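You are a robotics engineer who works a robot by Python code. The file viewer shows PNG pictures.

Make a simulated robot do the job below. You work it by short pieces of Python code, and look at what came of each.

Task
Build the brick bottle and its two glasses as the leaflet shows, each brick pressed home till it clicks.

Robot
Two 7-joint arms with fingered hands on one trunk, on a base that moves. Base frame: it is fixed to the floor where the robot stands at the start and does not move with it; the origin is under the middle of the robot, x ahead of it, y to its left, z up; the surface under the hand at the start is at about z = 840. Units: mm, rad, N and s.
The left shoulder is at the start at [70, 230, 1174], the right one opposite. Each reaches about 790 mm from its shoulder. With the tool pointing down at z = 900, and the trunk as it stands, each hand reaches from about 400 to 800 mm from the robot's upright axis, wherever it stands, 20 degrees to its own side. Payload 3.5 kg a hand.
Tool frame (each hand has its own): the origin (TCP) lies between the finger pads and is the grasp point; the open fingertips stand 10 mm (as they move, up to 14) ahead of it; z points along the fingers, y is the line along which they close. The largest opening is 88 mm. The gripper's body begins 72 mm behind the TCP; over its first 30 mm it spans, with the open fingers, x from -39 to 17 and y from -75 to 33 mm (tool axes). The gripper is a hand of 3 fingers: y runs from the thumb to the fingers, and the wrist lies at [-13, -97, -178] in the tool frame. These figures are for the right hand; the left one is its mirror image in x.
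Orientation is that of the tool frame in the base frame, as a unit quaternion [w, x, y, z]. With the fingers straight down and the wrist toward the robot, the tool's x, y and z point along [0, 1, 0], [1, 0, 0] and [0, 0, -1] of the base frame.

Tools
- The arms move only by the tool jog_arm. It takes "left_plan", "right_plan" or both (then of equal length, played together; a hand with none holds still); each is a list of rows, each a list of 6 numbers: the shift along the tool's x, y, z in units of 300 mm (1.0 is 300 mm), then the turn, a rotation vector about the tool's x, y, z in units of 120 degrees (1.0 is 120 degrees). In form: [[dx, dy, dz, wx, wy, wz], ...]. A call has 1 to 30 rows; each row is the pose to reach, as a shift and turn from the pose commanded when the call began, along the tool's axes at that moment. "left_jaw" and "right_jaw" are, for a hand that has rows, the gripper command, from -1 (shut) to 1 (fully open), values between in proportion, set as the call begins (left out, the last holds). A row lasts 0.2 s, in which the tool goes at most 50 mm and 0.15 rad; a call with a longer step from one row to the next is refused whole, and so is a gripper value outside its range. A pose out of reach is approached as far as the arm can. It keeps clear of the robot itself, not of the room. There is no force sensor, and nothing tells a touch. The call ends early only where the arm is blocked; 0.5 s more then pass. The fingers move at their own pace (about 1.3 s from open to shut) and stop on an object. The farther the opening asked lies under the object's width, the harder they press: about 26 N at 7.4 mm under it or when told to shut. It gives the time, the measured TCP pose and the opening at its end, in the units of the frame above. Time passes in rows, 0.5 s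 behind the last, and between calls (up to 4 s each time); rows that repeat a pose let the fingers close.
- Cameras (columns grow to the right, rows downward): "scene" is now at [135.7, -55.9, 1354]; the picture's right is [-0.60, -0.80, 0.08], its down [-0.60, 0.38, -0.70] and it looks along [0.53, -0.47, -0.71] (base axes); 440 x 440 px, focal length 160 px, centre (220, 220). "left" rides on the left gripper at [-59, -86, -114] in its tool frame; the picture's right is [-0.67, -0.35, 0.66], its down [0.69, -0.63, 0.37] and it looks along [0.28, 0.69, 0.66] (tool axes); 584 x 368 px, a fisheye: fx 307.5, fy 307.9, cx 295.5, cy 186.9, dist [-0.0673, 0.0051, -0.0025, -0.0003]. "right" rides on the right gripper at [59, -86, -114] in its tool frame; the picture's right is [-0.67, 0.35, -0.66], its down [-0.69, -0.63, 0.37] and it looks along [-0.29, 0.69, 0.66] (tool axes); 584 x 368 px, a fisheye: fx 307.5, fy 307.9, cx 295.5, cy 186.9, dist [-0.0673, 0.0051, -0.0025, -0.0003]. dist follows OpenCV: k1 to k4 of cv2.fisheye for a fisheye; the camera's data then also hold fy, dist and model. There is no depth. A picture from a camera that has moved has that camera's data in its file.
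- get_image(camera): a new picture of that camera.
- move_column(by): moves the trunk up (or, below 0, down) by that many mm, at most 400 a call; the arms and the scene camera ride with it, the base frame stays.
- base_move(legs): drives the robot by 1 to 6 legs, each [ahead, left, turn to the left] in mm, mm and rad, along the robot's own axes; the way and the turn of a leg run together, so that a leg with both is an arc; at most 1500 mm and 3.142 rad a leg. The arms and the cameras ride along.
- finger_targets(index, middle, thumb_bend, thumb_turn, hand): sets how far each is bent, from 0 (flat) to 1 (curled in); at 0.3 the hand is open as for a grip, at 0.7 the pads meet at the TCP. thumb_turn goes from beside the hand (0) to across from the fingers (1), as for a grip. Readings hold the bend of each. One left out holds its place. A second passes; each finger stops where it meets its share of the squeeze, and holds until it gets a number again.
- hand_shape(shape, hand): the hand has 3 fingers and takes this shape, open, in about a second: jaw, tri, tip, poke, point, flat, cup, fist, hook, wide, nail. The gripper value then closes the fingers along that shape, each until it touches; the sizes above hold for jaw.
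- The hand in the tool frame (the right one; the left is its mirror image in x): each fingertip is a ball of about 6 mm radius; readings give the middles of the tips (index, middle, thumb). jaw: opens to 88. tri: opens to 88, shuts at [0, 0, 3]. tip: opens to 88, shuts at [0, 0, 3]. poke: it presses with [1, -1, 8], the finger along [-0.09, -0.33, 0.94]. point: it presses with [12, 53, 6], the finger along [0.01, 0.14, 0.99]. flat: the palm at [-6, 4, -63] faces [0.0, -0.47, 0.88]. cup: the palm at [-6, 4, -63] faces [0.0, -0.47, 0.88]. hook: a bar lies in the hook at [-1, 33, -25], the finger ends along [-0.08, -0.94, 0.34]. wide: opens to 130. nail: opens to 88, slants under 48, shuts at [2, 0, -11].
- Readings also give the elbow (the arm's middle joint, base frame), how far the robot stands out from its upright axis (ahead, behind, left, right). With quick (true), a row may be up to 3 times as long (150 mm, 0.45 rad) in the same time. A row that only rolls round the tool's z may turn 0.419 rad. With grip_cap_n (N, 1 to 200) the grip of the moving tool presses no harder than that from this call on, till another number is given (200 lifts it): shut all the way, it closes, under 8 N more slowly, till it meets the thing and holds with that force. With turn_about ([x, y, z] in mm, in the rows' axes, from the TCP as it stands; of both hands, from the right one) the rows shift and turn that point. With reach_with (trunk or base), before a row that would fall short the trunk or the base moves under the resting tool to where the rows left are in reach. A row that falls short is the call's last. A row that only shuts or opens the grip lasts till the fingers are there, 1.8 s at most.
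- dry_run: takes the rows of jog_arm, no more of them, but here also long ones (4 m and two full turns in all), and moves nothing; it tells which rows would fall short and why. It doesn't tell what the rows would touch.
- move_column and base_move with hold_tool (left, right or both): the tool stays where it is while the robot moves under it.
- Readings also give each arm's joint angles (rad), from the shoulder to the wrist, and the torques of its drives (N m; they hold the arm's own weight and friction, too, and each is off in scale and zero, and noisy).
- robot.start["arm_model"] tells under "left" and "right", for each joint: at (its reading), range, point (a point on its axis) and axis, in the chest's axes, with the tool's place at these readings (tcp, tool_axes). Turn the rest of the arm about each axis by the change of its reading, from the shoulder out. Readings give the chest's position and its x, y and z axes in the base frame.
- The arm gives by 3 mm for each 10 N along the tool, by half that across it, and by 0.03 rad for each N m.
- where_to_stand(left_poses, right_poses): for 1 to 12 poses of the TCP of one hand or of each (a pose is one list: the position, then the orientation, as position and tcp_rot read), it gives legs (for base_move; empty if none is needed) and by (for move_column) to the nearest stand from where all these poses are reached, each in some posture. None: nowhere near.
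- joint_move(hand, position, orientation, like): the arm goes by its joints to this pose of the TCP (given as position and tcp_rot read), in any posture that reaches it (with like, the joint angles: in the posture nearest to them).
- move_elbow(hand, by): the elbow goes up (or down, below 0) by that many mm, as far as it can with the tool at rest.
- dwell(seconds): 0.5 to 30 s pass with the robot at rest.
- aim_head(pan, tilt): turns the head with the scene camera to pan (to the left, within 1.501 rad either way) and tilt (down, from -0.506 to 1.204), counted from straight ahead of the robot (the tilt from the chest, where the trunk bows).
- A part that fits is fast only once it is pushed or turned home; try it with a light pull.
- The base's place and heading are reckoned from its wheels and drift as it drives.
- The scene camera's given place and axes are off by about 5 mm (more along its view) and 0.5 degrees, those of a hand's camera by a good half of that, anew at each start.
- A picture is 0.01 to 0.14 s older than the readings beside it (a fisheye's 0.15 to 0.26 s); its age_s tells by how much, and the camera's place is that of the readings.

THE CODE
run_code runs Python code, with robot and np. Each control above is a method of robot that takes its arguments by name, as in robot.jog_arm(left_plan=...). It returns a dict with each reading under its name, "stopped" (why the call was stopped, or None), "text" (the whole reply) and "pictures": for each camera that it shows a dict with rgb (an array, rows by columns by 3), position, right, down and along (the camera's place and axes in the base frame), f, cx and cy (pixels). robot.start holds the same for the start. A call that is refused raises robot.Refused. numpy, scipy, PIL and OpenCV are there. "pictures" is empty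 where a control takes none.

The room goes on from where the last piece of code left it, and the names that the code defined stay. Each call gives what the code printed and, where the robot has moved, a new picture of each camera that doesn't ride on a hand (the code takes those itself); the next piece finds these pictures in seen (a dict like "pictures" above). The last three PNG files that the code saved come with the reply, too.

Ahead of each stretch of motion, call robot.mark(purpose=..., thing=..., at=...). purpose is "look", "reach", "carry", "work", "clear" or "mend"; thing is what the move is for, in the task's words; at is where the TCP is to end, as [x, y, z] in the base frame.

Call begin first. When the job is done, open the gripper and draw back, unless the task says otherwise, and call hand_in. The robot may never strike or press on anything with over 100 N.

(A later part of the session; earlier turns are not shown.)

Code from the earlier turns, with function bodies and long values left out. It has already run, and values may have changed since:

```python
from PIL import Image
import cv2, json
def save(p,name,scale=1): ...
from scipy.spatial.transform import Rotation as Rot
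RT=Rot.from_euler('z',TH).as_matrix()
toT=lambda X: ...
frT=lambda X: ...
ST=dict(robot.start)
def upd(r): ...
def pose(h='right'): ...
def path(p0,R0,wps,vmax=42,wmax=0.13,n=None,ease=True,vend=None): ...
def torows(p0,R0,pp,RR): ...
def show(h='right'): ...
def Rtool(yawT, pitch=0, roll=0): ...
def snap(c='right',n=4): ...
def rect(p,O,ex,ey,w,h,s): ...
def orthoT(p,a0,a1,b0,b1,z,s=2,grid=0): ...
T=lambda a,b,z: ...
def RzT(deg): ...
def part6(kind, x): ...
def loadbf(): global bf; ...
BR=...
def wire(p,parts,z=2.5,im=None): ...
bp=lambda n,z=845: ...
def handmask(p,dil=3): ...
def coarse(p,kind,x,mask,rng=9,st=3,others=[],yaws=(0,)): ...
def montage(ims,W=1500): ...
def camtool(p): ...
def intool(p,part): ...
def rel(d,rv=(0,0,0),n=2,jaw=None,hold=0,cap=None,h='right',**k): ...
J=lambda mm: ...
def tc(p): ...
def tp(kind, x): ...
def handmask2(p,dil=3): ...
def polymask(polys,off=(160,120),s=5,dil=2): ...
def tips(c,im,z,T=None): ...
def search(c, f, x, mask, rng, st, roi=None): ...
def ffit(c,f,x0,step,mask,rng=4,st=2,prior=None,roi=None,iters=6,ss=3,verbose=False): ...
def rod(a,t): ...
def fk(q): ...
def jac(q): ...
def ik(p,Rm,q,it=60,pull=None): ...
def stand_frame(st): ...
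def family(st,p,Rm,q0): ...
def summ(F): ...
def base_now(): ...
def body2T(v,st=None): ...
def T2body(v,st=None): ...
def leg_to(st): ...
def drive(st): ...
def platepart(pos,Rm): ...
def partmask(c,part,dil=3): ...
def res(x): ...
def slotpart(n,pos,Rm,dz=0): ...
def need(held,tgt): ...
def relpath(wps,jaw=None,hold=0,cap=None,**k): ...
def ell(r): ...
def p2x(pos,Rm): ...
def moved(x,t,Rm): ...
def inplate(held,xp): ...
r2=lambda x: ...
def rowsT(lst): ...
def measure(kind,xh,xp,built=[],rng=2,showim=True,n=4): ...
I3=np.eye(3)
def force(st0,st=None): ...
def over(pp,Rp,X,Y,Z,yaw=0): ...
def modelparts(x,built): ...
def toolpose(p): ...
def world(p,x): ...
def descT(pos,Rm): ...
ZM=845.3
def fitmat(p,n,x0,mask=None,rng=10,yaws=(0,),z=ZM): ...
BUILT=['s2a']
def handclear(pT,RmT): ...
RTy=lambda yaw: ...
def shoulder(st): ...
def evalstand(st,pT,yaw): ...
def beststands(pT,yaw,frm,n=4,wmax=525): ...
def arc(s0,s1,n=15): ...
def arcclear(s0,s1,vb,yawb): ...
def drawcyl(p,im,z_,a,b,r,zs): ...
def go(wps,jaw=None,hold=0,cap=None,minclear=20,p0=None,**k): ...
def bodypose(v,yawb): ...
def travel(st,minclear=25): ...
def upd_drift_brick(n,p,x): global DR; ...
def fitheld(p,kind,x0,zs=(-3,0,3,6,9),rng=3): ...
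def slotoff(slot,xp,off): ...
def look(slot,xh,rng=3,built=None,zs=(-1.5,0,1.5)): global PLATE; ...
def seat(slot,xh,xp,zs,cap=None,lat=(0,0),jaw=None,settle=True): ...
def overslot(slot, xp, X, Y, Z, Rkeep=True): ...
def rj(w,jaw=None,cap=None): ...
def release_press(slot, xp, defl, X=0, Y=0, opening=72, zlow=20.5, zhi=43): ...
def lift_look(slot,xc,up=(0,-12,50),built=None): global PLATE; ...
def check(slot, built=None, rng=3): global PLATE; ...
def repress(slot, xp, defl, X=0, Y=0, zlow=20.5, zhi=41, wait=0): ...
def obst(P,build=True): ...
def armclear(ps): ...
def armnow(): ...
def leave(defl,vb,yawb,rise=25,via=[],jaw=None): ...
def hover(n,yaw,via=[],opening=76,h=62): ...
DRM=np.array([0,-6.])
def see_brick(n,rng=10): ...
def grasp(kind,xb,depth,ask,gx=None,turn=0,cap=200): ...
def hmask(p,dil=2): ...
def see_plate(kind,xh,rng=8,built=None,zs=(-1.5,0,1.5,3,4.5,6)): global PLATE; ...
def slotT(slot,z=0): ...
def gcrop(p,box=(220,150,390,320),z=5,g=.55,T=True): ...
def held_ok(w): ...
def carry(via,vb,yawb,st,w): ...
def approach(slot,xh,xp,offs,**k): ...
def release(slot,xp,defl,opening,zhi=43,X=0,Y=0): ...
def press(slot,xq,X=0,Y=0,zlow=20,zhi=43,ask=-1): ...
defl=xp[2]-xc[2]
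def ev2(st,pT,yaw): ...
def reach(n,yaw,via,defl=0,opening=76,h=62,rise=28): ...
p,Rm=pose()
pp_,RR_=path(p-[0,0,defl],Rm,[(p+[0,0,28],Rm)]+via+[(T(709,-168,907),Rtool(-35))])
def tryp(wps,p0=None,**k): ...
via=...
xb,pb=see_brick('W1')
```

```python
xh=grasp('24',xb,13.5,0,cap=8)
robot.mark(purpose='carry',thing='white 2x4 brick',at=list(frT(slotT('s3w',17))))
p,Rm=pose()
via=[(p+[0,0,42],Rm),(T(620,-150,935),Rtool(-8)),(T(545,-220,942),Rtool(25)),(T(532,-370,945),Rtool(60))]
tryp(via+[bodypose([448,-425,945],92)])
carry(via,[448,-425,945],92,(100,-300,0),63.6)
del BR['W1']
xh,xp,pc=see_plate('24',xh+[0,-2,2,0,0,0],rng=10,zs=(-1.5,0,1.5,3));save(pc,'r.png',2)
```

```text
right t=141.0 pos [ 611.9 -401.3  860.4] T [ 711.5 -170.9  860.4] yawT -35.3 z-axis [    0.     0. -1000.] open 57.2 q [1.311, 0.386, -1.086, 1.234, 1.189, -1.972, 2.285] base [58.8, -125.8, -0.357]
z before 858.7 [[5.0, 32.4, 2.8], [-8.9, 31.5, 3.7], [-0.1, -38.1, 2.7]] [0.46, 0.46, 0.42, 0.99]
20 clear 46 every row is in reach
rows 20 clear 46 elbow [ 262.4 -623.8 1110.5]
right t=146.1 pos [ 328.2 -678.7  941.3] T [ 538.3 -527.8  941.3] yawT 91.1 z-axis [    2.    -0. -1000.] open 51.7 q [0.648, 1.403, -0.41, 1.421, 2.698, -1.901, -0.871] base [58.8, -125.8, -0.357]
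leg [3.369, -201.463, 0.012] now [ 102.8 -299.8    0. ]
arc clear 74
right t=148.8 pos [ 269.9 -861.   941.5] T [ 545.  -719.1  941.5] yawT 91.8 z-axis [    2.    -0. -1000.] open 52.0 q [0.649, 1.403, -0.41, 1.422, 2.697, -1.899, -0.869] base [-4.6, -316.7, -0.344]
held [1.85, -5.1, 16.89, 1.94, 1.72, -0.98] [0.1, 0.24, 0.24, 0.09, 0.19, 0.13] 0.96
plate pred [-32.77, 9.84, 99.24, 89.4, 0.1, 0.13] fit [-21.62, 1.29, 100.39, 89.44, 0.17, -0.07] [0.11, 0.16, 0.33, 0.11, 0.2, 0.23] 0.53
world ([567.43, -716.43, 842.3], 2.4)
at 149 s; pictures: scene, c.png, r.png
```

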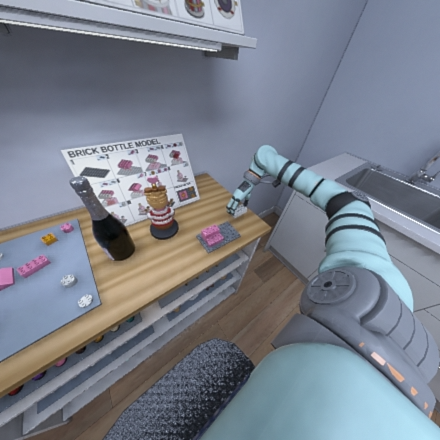

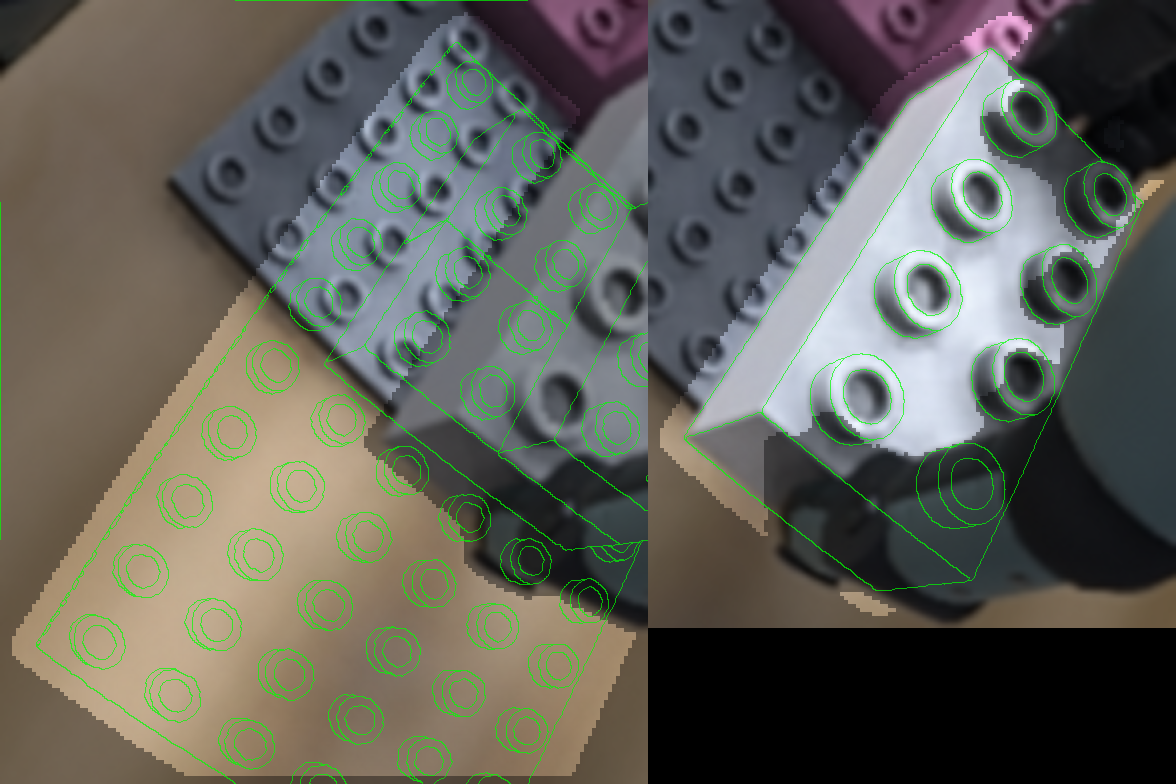

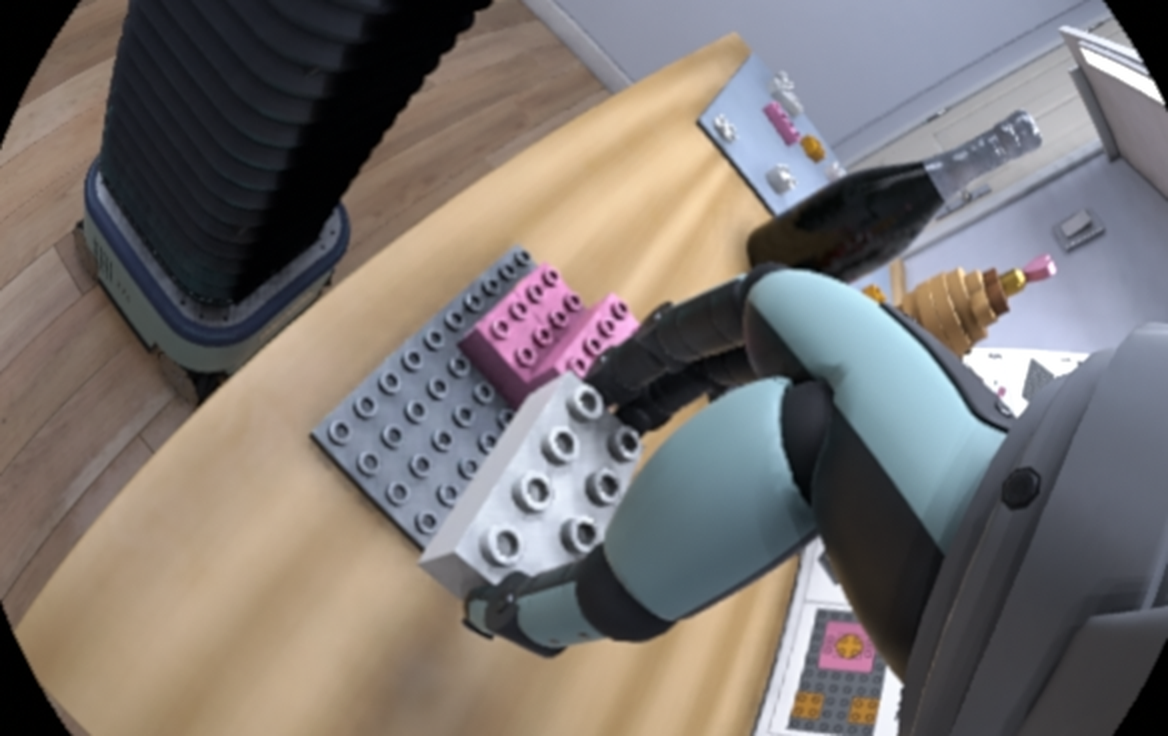

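```python
Sx=snap('scene',6);print({k:v for k,v in Sx.items() if k not in('rgb','st')})
o=orthoT(Sx,400,950,-950,-100,842,1.7,50)
def markT(o,a,b,a1=950,b1=-100,s=1.7): cv2.circle(o,(int((b1-b)*s),int((a1-a)*s)),5,(255,0,0),1)
for a,b in [(464,-860),(682,-301),(695,-461),(578,-708),(802,-702)]: markT(o,a,b)
Image.fromarray(o).save('o.png')
o=orthoT(pc,400,950,-950,-100,843,1.7,50)
for a,b in [(464,-860),(682,-301),(695,-461),(578,-708),(802,-702)]: markT(o,a,b)
Image.fromarray(o).save('c.png');print(toT(pc['position']),camtool(pc)[0])
```

```text
{'position': array([ 103.8, -410.6, 1352.7]), 'right': array([-0.8, -0.5,  0.1]), 'down': array([-0.4,  0.6, -0.7]), 'along': array([ 0.3, -0.6, -0.7]), 'f': 159.6, 'cx': 220.0, 'cy': 220.0, 'age_s': 0.111, 'sd': 1.0816120484482026}
[ 490.  -805.  1057.9] [  57.4  -84.1 -116.5]
at 149 s; pictures: o.png, c.png
```

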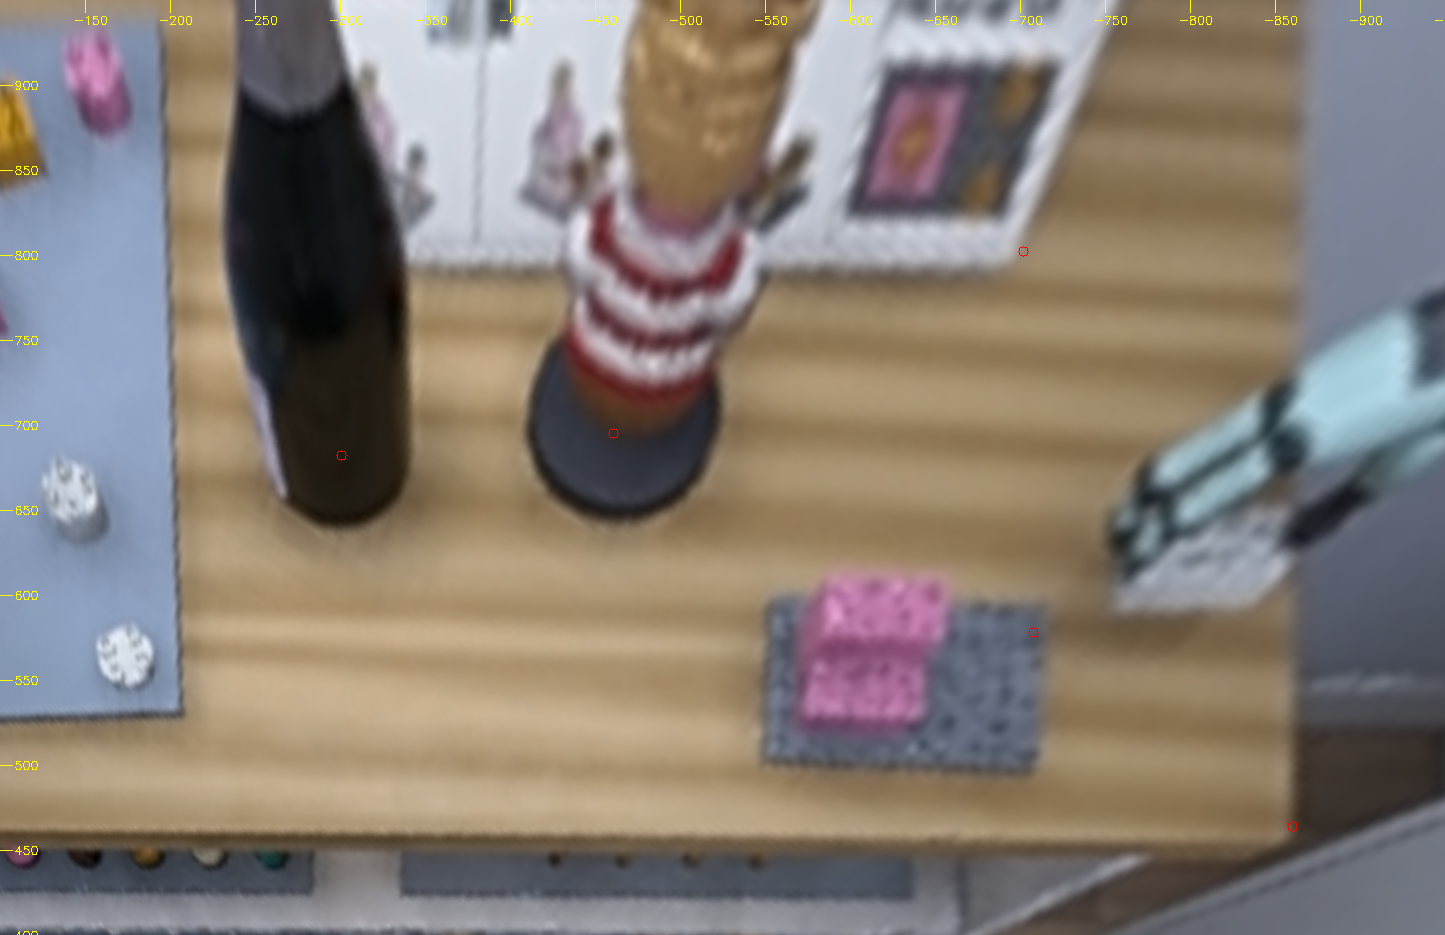

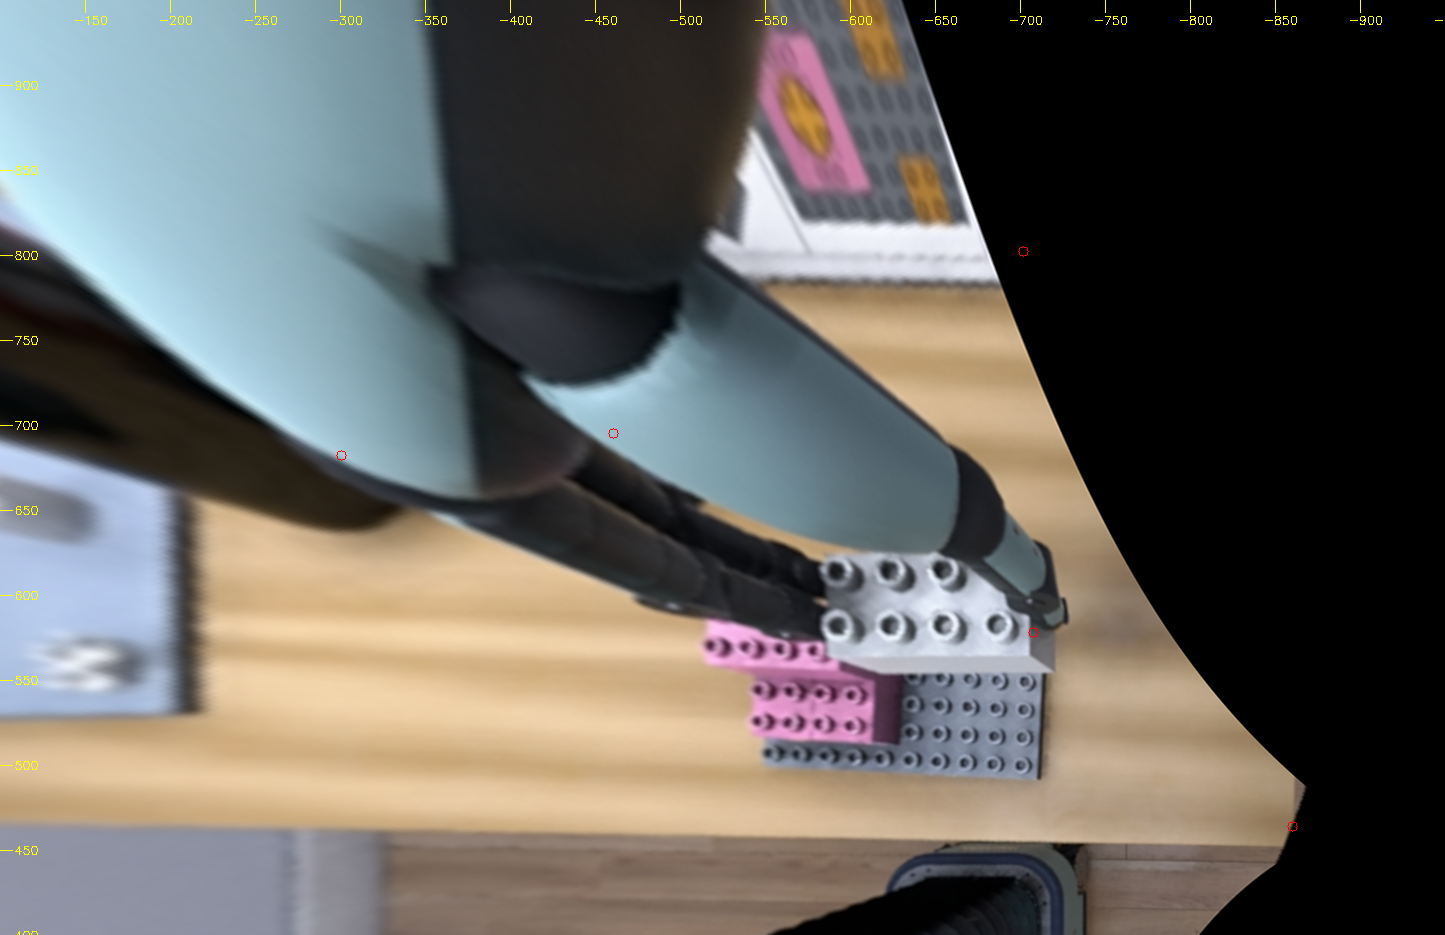

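```python
import inspect
PLATE=(T(547,-630,844.5),RzT(-1))
xh,xp,pc=see_plate('24',xh,rng=10)
save(pc,'r.png',2)
show()
```

```text
held [1.84, -5.07, 16.92, 1.92, 1.71, -0.98] [0.1, 0.24, 0.24, 0.09, 0.19, 0.13] 0.95
plate pred [-3.91, 88.32, 98.03, 92.79, -0.09, 0.06] fit [1.1, 83.69, 98.13, 94.62, -0.02, 0.07] [0.03, 0.08, 0.09, 0.03, 0.06, 0.07] 0.76
world ([542.13, -634.79, 844.4], -2.8)
right t=148.8 pos [ 269.9 -861.   941.5] T [ 545.  -719.1  941.5] yawT 91.8 z-axis [    2.    -0. -1000.] open 52.0 q [0.649, 1.403, -0.41, 1.422, 2.697, -1.899, -0.869] base [-4.6, -316.7, -0.344]
at 149 s; pictures: c.png, r.png
```

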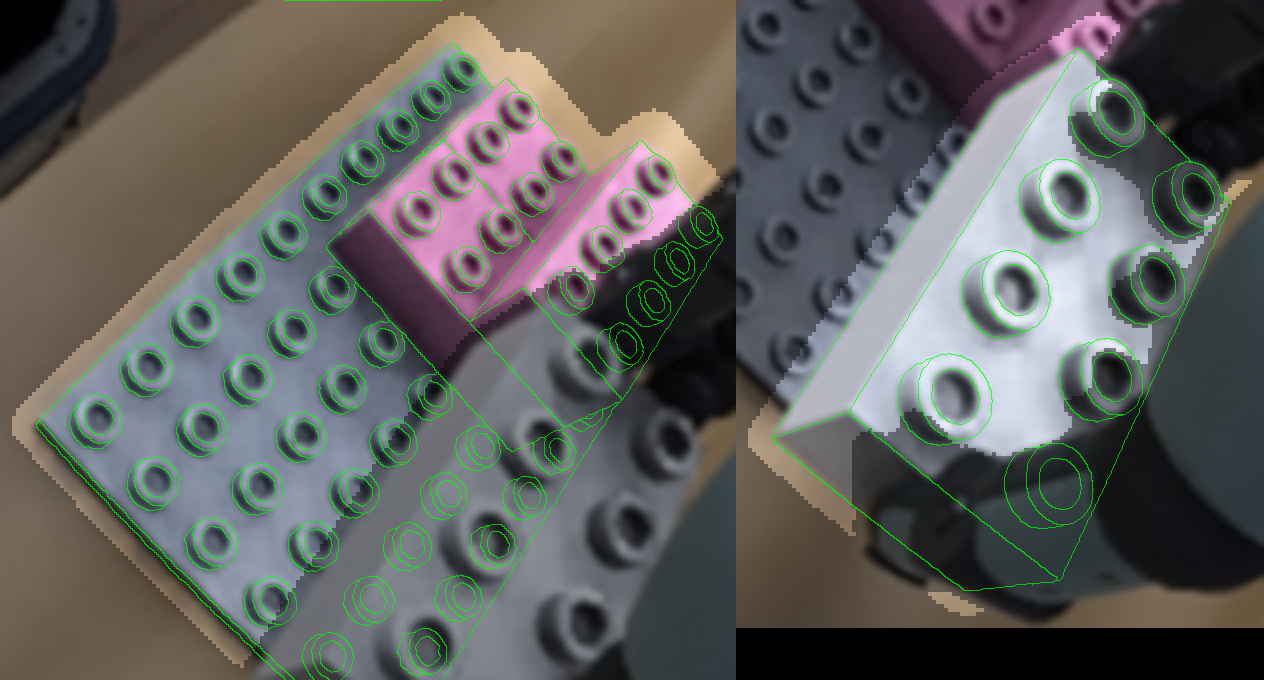

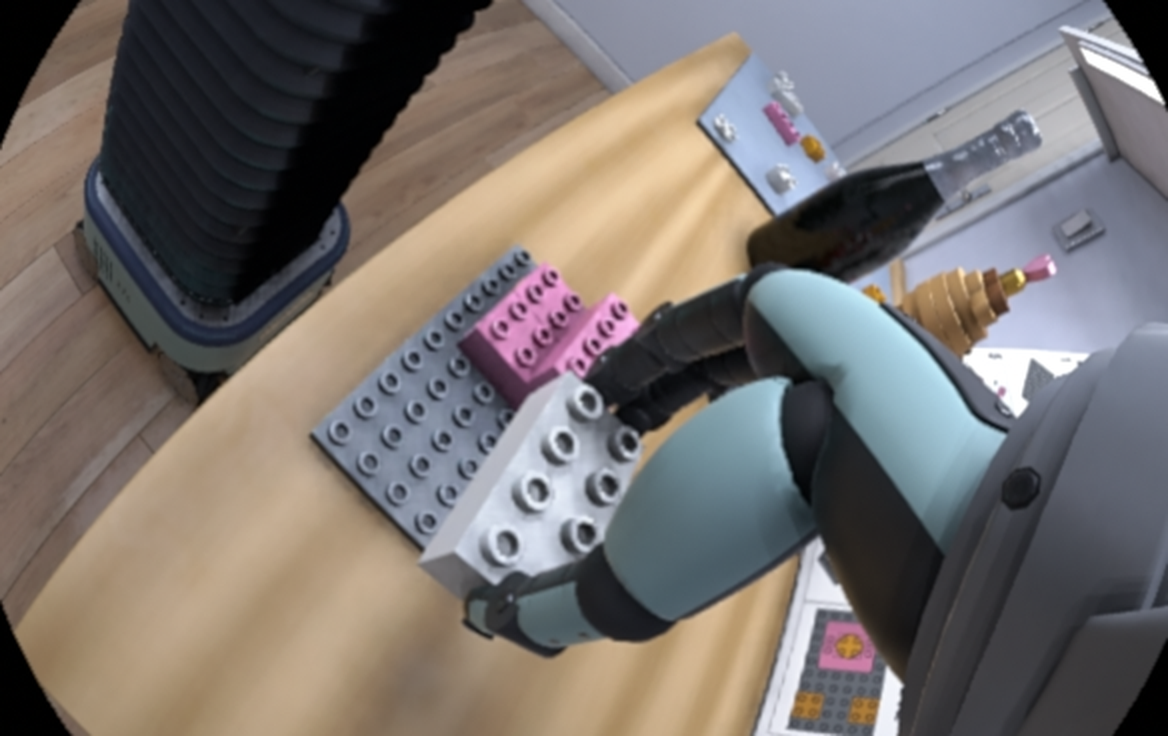

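```python
import linecache
robot.mark(purpose='carry',thing='white 2x4 brick',at=list(frT(slotT('s3w',26))))
xp=approach('s3w',xh,xp,[(12,-7,42),(0,-3,24),(0,-2,9)],vmax=30)
xh,xp,pc=look('s3w',xh)
```

```text
right t=151.8 pos [ 295.4 -741.5  889.9] T [ 528.6 -598.   889.9] yawT 89.0 z-axis [  -6.   36. -999.] open 50.6 q [0.569, 1.272, -0.443, 1.763, 2.386, -1.546, -0.696] base [-4.6, -316.7, -0.344]
held [1.16, -4.53, 17.17, 0.92, 1.54, -0.95] [0.07, 0.16, 0.16, 0.08, 0.14, 0.11] 0.69
plate pred [-14.64, -38.02, 44.36, 91.73, 1.86, -0.98] fit [-14.82, -36.74, 44.84, 91.88, 1.85, -1.19] [0.02, 0.03, 0.05, 0.02, 0.06, 0.07] 0.65
world ([542.33, -633.5, 843.96], -3.0) | off slot [1.23, -0.41, 9.82] [0.96, -0.25, 0.3]
at 152 s; pictures: scene, c.png
```

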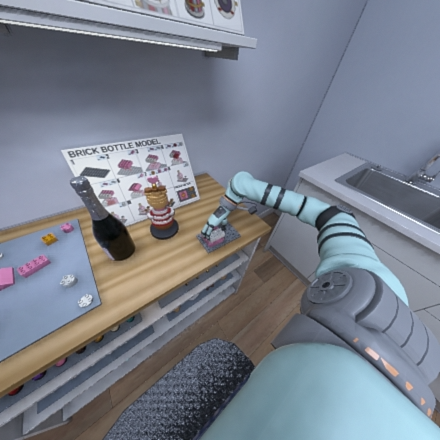

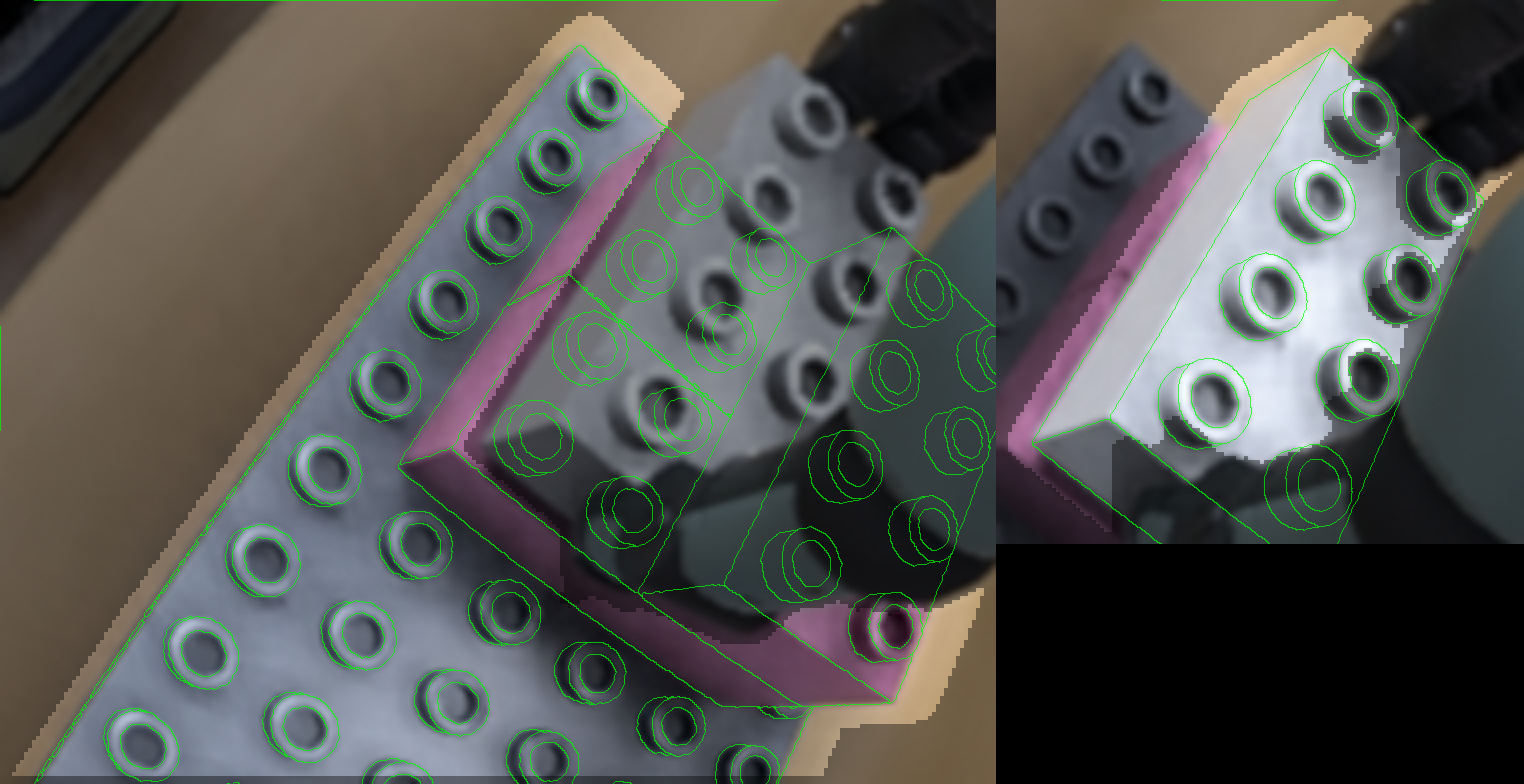

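```python
robot.mark(purpose='work',thing='white 2x4 brick',at=list(pose()[0]-[0,0,9]))
xc=seat('s3w',xh,xp,[8,6,3,0,-2],lat=(0,-.15))
xh,xp,pc=look('s3w',xh,zs=(-3,-1.5,0));print('deflection',xp[2]-xc[2])
```

```text
right t=153.7 pos [ 295.4 -741.   881. ] T [ 528.5 -597.5  881. ] yawT 87.8 z-axis [   -1.    29. -1000.] open 51.1 q [0.552, 1.26, -0.442, 1.766, 2.346, -1.515, -0.698] base [-4.6, -316.7, -0.344]
F [-0.7 -0.6 -7.5] [[3.9, 30.5, 3.2], [-10.1, 29.8, 4.2], [0.5, -36.2, 2.4]]
held [1.67, -5.14, 14.55, 2.43, 1.93, -1.18] [0.09, 0.21, 0.2, 0.09, 0.17, 0.13] 0.71
plate pred [-15.22, -37.0, 36.75, 90.89, 1.49, -0.75] fit [-15.01, -37.51, 36.91, 90.77, 1.48, -0.69] [0.02, 0.03, 0.05, 0.02, 0.06, 0.07] 0.64
world ([542.1, -634.0, 843.79], -2.9) | off slot [0.45, -0.83, 4.19] [-1.66, 0.49, -0.44]
deflection 3.6710589026647824
at 154 s; pictures: scene, c.png
```

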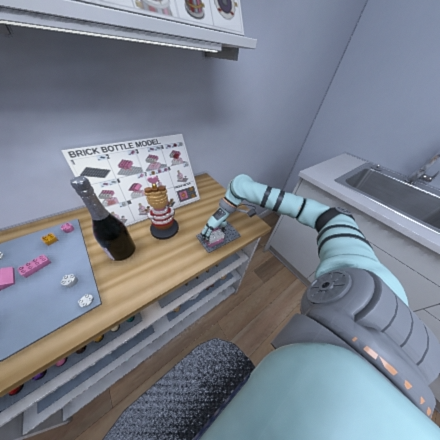

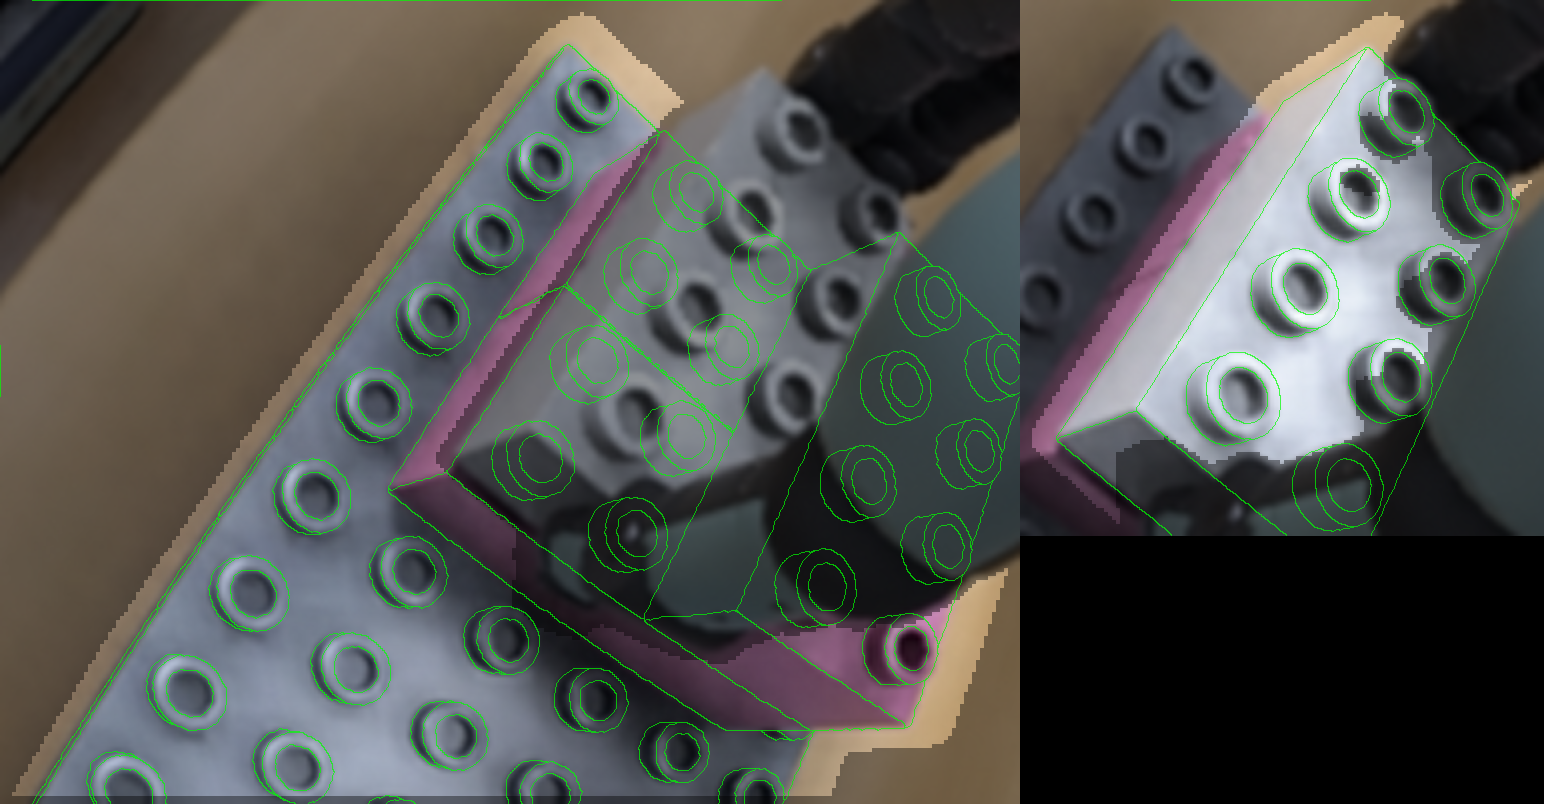

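```python
xq=np.array(xp);xq[2]-=3.67
xc=seat('s3w',xh,xq,[6,6.5,5,2.5,0,-1.5],lat=(0,.1))
xh,xp,pc=look('s3w',xh,zs=(-3,-1.5,0));print('deflection',xp[2]-xc[2])
```

```text
right t=155.7 pos [ 295.6 -740.   879.1] T [ 528.3 -596.5  879.1] yawT 89.3 z-axis [  -9.   40. -999.] open 51.3 q [0.569, 1.244, -0.457, 1.738, 2.372, -1.548, -0.716] base [-4.6, -316.7, -0.344]
F [ 2.5  0.2 -1. ] [[3.3, 29.5, 3.2], [-9.4, 30.6, 4.6], [-0.5, -36.1, 2.6]]
held [1.65, -5.26, 12.88, 1.48, 1.99, -0.89] [0.09, 0.22, 0.22, 0.09, 0.18, 0.14] 0.69
plate pred [-13.74, -39.21, 34.47, 92.36, 1.91, -1.38] fit [-13.99, -38.02, 33.98, 91.45, 1.93, -1.45] [0.02, 0.03, 0.05, 0.02, 0.05, 0.07] 0.66
world ([542.38, -632.82, 844.31], -2.0) | off slot [0.36, 0.1, 3.39] [-0.02, -0.55, -0.07]
deflection 3.146246623405336
at 156 s; pictures: scene, c.png
```

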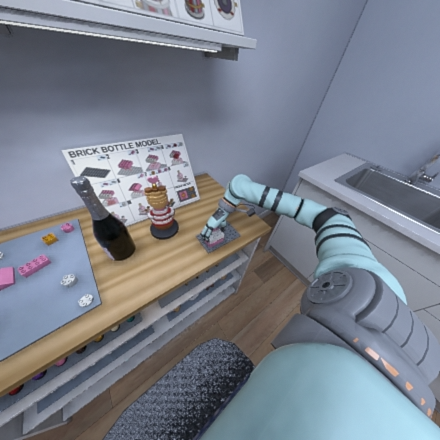

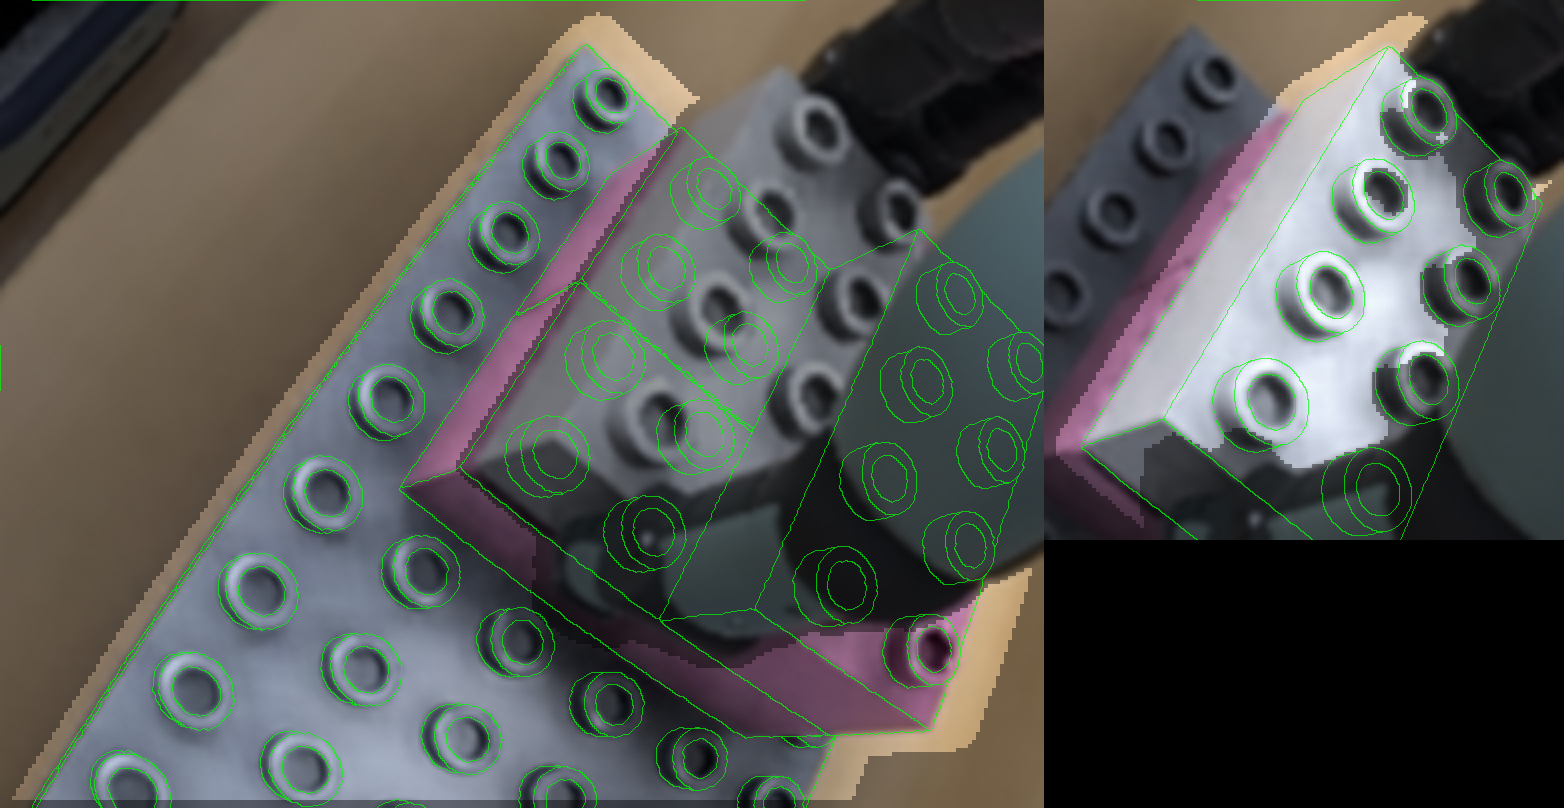

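```python
xq=release('s3w',xp,3.15,74)
xc=press('s3w',xq)
xp,pc=check('s3w');defl=xp[2]-xc[2];print('deflection',defl,ST['right_fingertips'],ST['right_bend'])
```

```text
shut to 0.0
right t=162.7 pos [ 294.2 -741.7  893.3] T [ 527.6 -598.6  893.3] yawT 88.2 z-axis [   13.    -9. -1000.] open 0.0 q [0.562, 1.286, -0.435, 1.794, 2.337, -1.515, -0.682] base [-4.6, -316.7, -0.344]
F [  0.   -2.1 -20.8]
plate pred [-13.86, -34.89, 49.75, 90.13, -0.01, 0.72] fit [-14.57, -34.67, 50.16, 90.22, -0.15, 0.89] 0.66 world ([543.11, -632.62, 843.91], -2.0)
s3w height 0.07 tilt about X 0.07 about Y 0.25 [0.05, 0.1, 0.06]
deflection 11.007451681484383 [[4.7, -2.2, 2.0], [-8.7, -2.1, 0.8], [-0.9, -1.9, 1.3]] [0.72, 0.73, 0.72, 1.0]
at 163 s; pictures: scene, c.png, r.png
```

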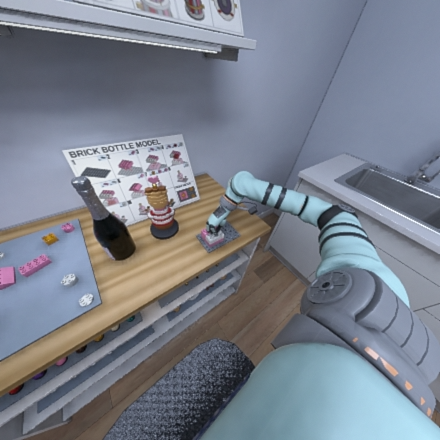

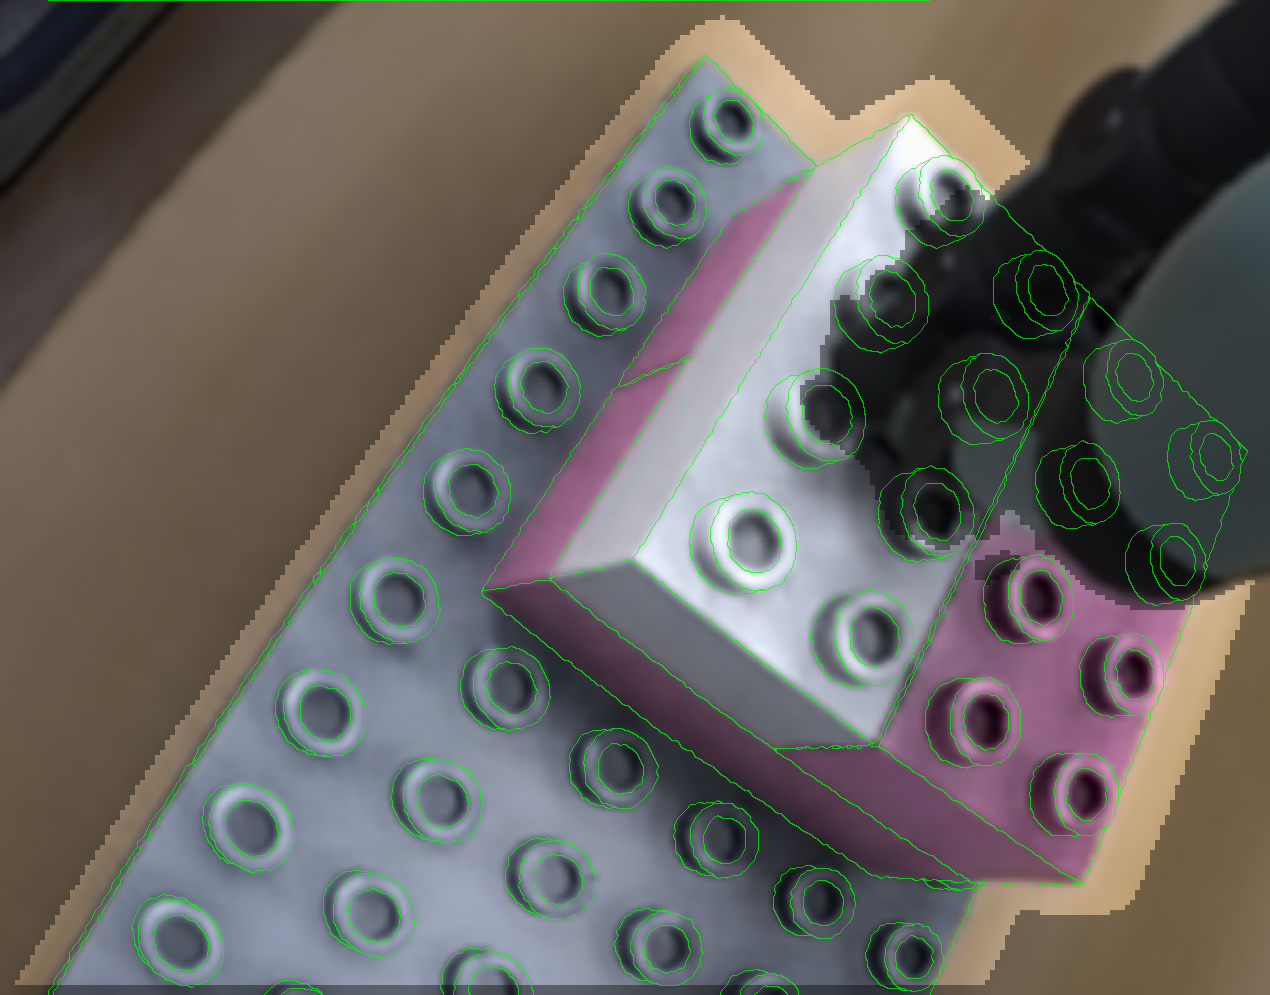

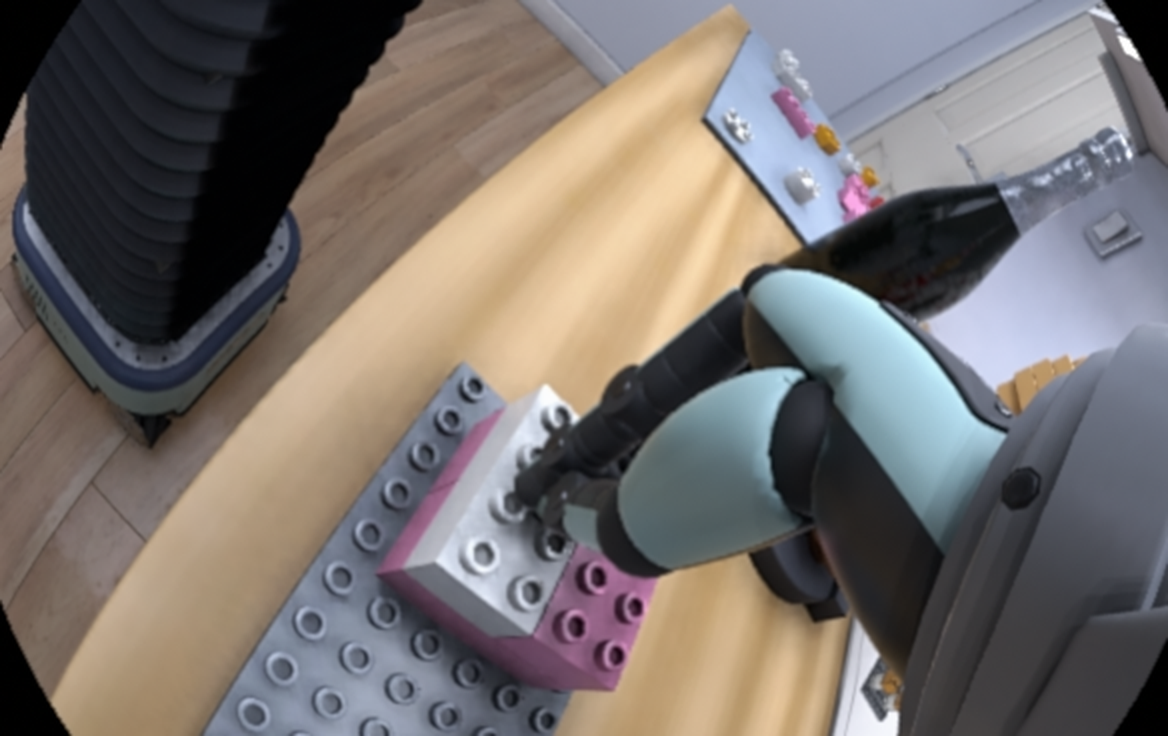

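```python
BUILT.append('s3w')
p,Rm=pose();dT=np.array([12,-74,0.]);d=Rm.T@(frT(dT+[0,0,900])-frT([0,0,900]))
robot.mark(purpose='mend',thing='baseplate',at=list(frT(toT(p)+dT)))
_,pp,Rp=tp('base',xp);up=Rp[:,2];d=d-up*(d@up)
Rz=lambda a:Rot.from_rotvec(up*np.radians(a)).as_matrix()
e=defl-4
w=[(up*e*.6,I3),(up*e,I3)]+[(up*e+d*f,Rz(3*f)) for f in(.06,.22,.45,.68,.87,.97,1,1)]
rj(w);upd(robot.dwell(seconds=.5));show()
xn=moved(np.array(xp)-[0,0,defl,0,0,0],up*e,I3)
PLATE=(PLATE[0]+frT(dT+[0,0,900])-frT([0,0,900]),RzT(1))
_,xp,pc=see_plate(None,None,rng=10);print(ST['right_fingertips']);save(pc,'r.png',2)
```

```text
right t=165.5 pos [ 281.4 -814.8  894.2] T [ 540.2 -671.7  894.2] yawT 91.3 z-axis [    8.    -1. -1000.] open 0.0 q [0.565, 1.321, -0.412, 1.553, 2.519, -1.707, -0.881] base [-4.6, -316.7, -0.344]
plate pred [-13.11, -35.43, 50.77, 90.28, 0.14, 0.48] fit [-13.55, -34.48, 50.71, 92.53, 0.07, 0.5] [0.02, 0.02, 0.03, 0.02, 0.02, 0.03] 0.65
world ([555.53, -705.66, 843.98], -1.2)
[[4.7, -2.2, 2.0], [-8.2, -2.0, 1.6], [-0.9, -1.9, 1.3]]
at 166 s; pictures: scene, c.png, r.png
```

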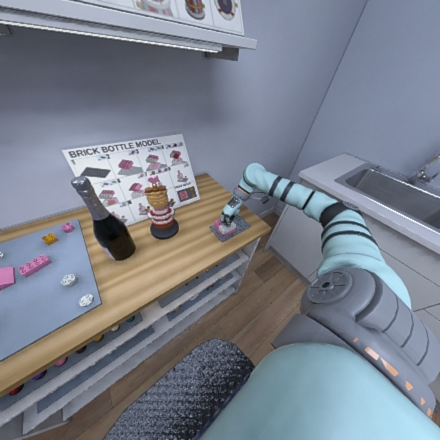

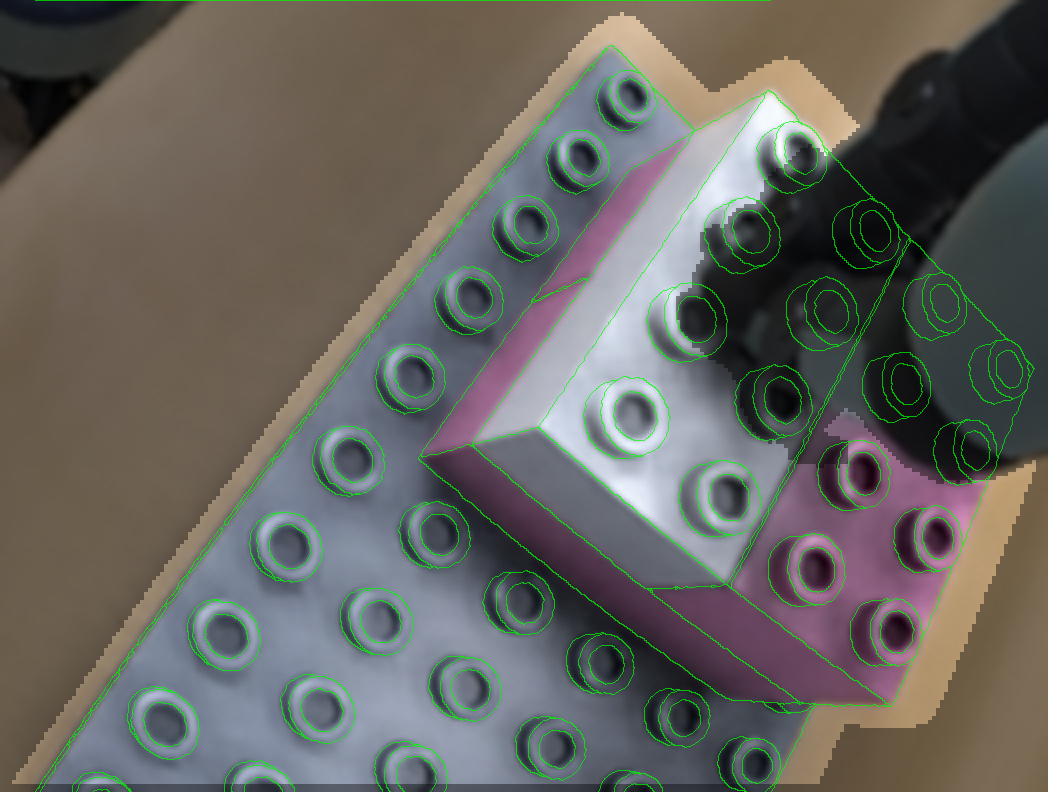

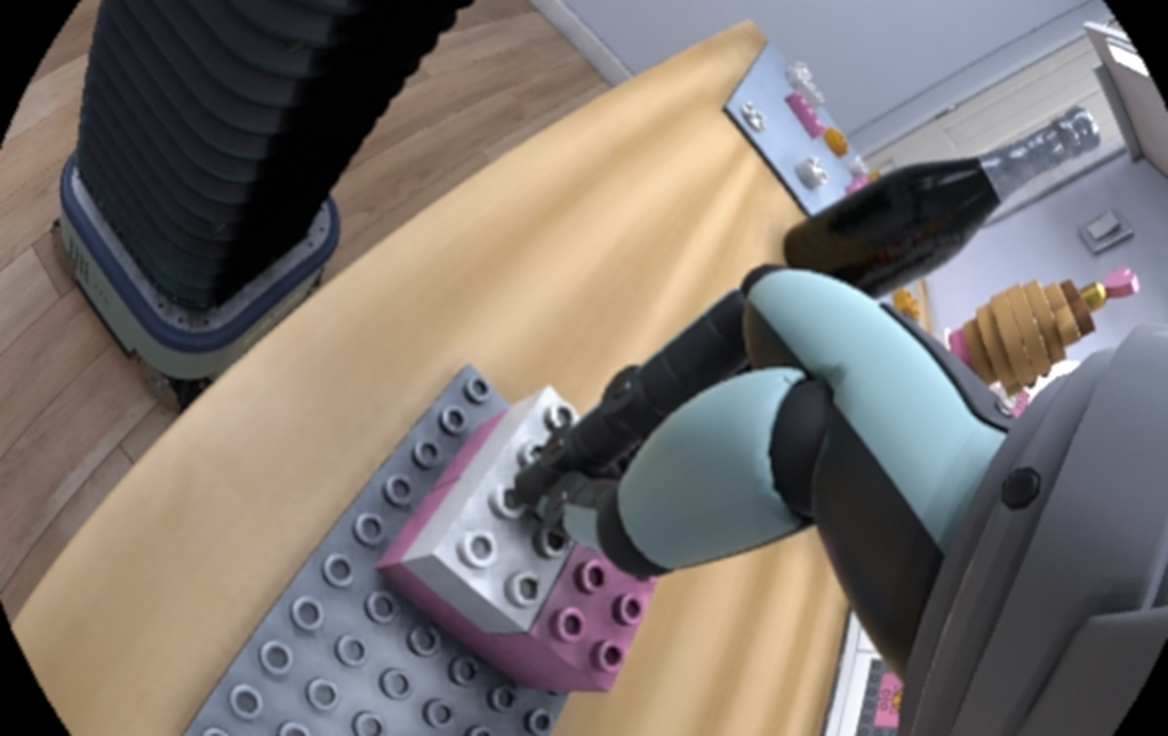

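```python
def liftoff(xp,defl,h=24,jaw=None):
    global PLATE
    _,pp,Rp=tp('base',xp);up=Rp[:,2]
    rj([(up*defl*.7,I3),(up*(defl+4),I3),(up*(defl+h*.65),I3),(up*(defl+h),I3),(up*(defl+h),I3)],jaw=jaw)
    old=PLATE;_,x,p=see_plate(None,None,rng=3);save(p,'r.png',2)
    dz=np.linalg.norm(PLATE[0]-old[0]);print('plate moved',r2(PLATE[0]-old[0]),ST['right_fingertips'])
    return x,p
robot.mark(purpose='clear',thing='white 2x4 brick',at=list(pose()[0]+[0,0,24]))
xp,pc=liftoff(xp,4)
```

```text
plate pred [-13.65, -33.31, 73.35, 92.65, 0.11, 0.22] fit [-13.75, -34.72, 73.39, 92.4, 0.09, 0.21] [0.02, 0.02, 0.04, 0.02, 0.03, 0.03] 0.7
world ([555.66, -707.07, 843.94], -1.0)
plate moved [-0.35, -1.37, -0.04] [[3.8, -2.2, 1.4], [-8.6, 2.2, 2.9], [-2.1, -0.6, 0.3]]
at 167 s; pictures: scene, c.png, r.png
```

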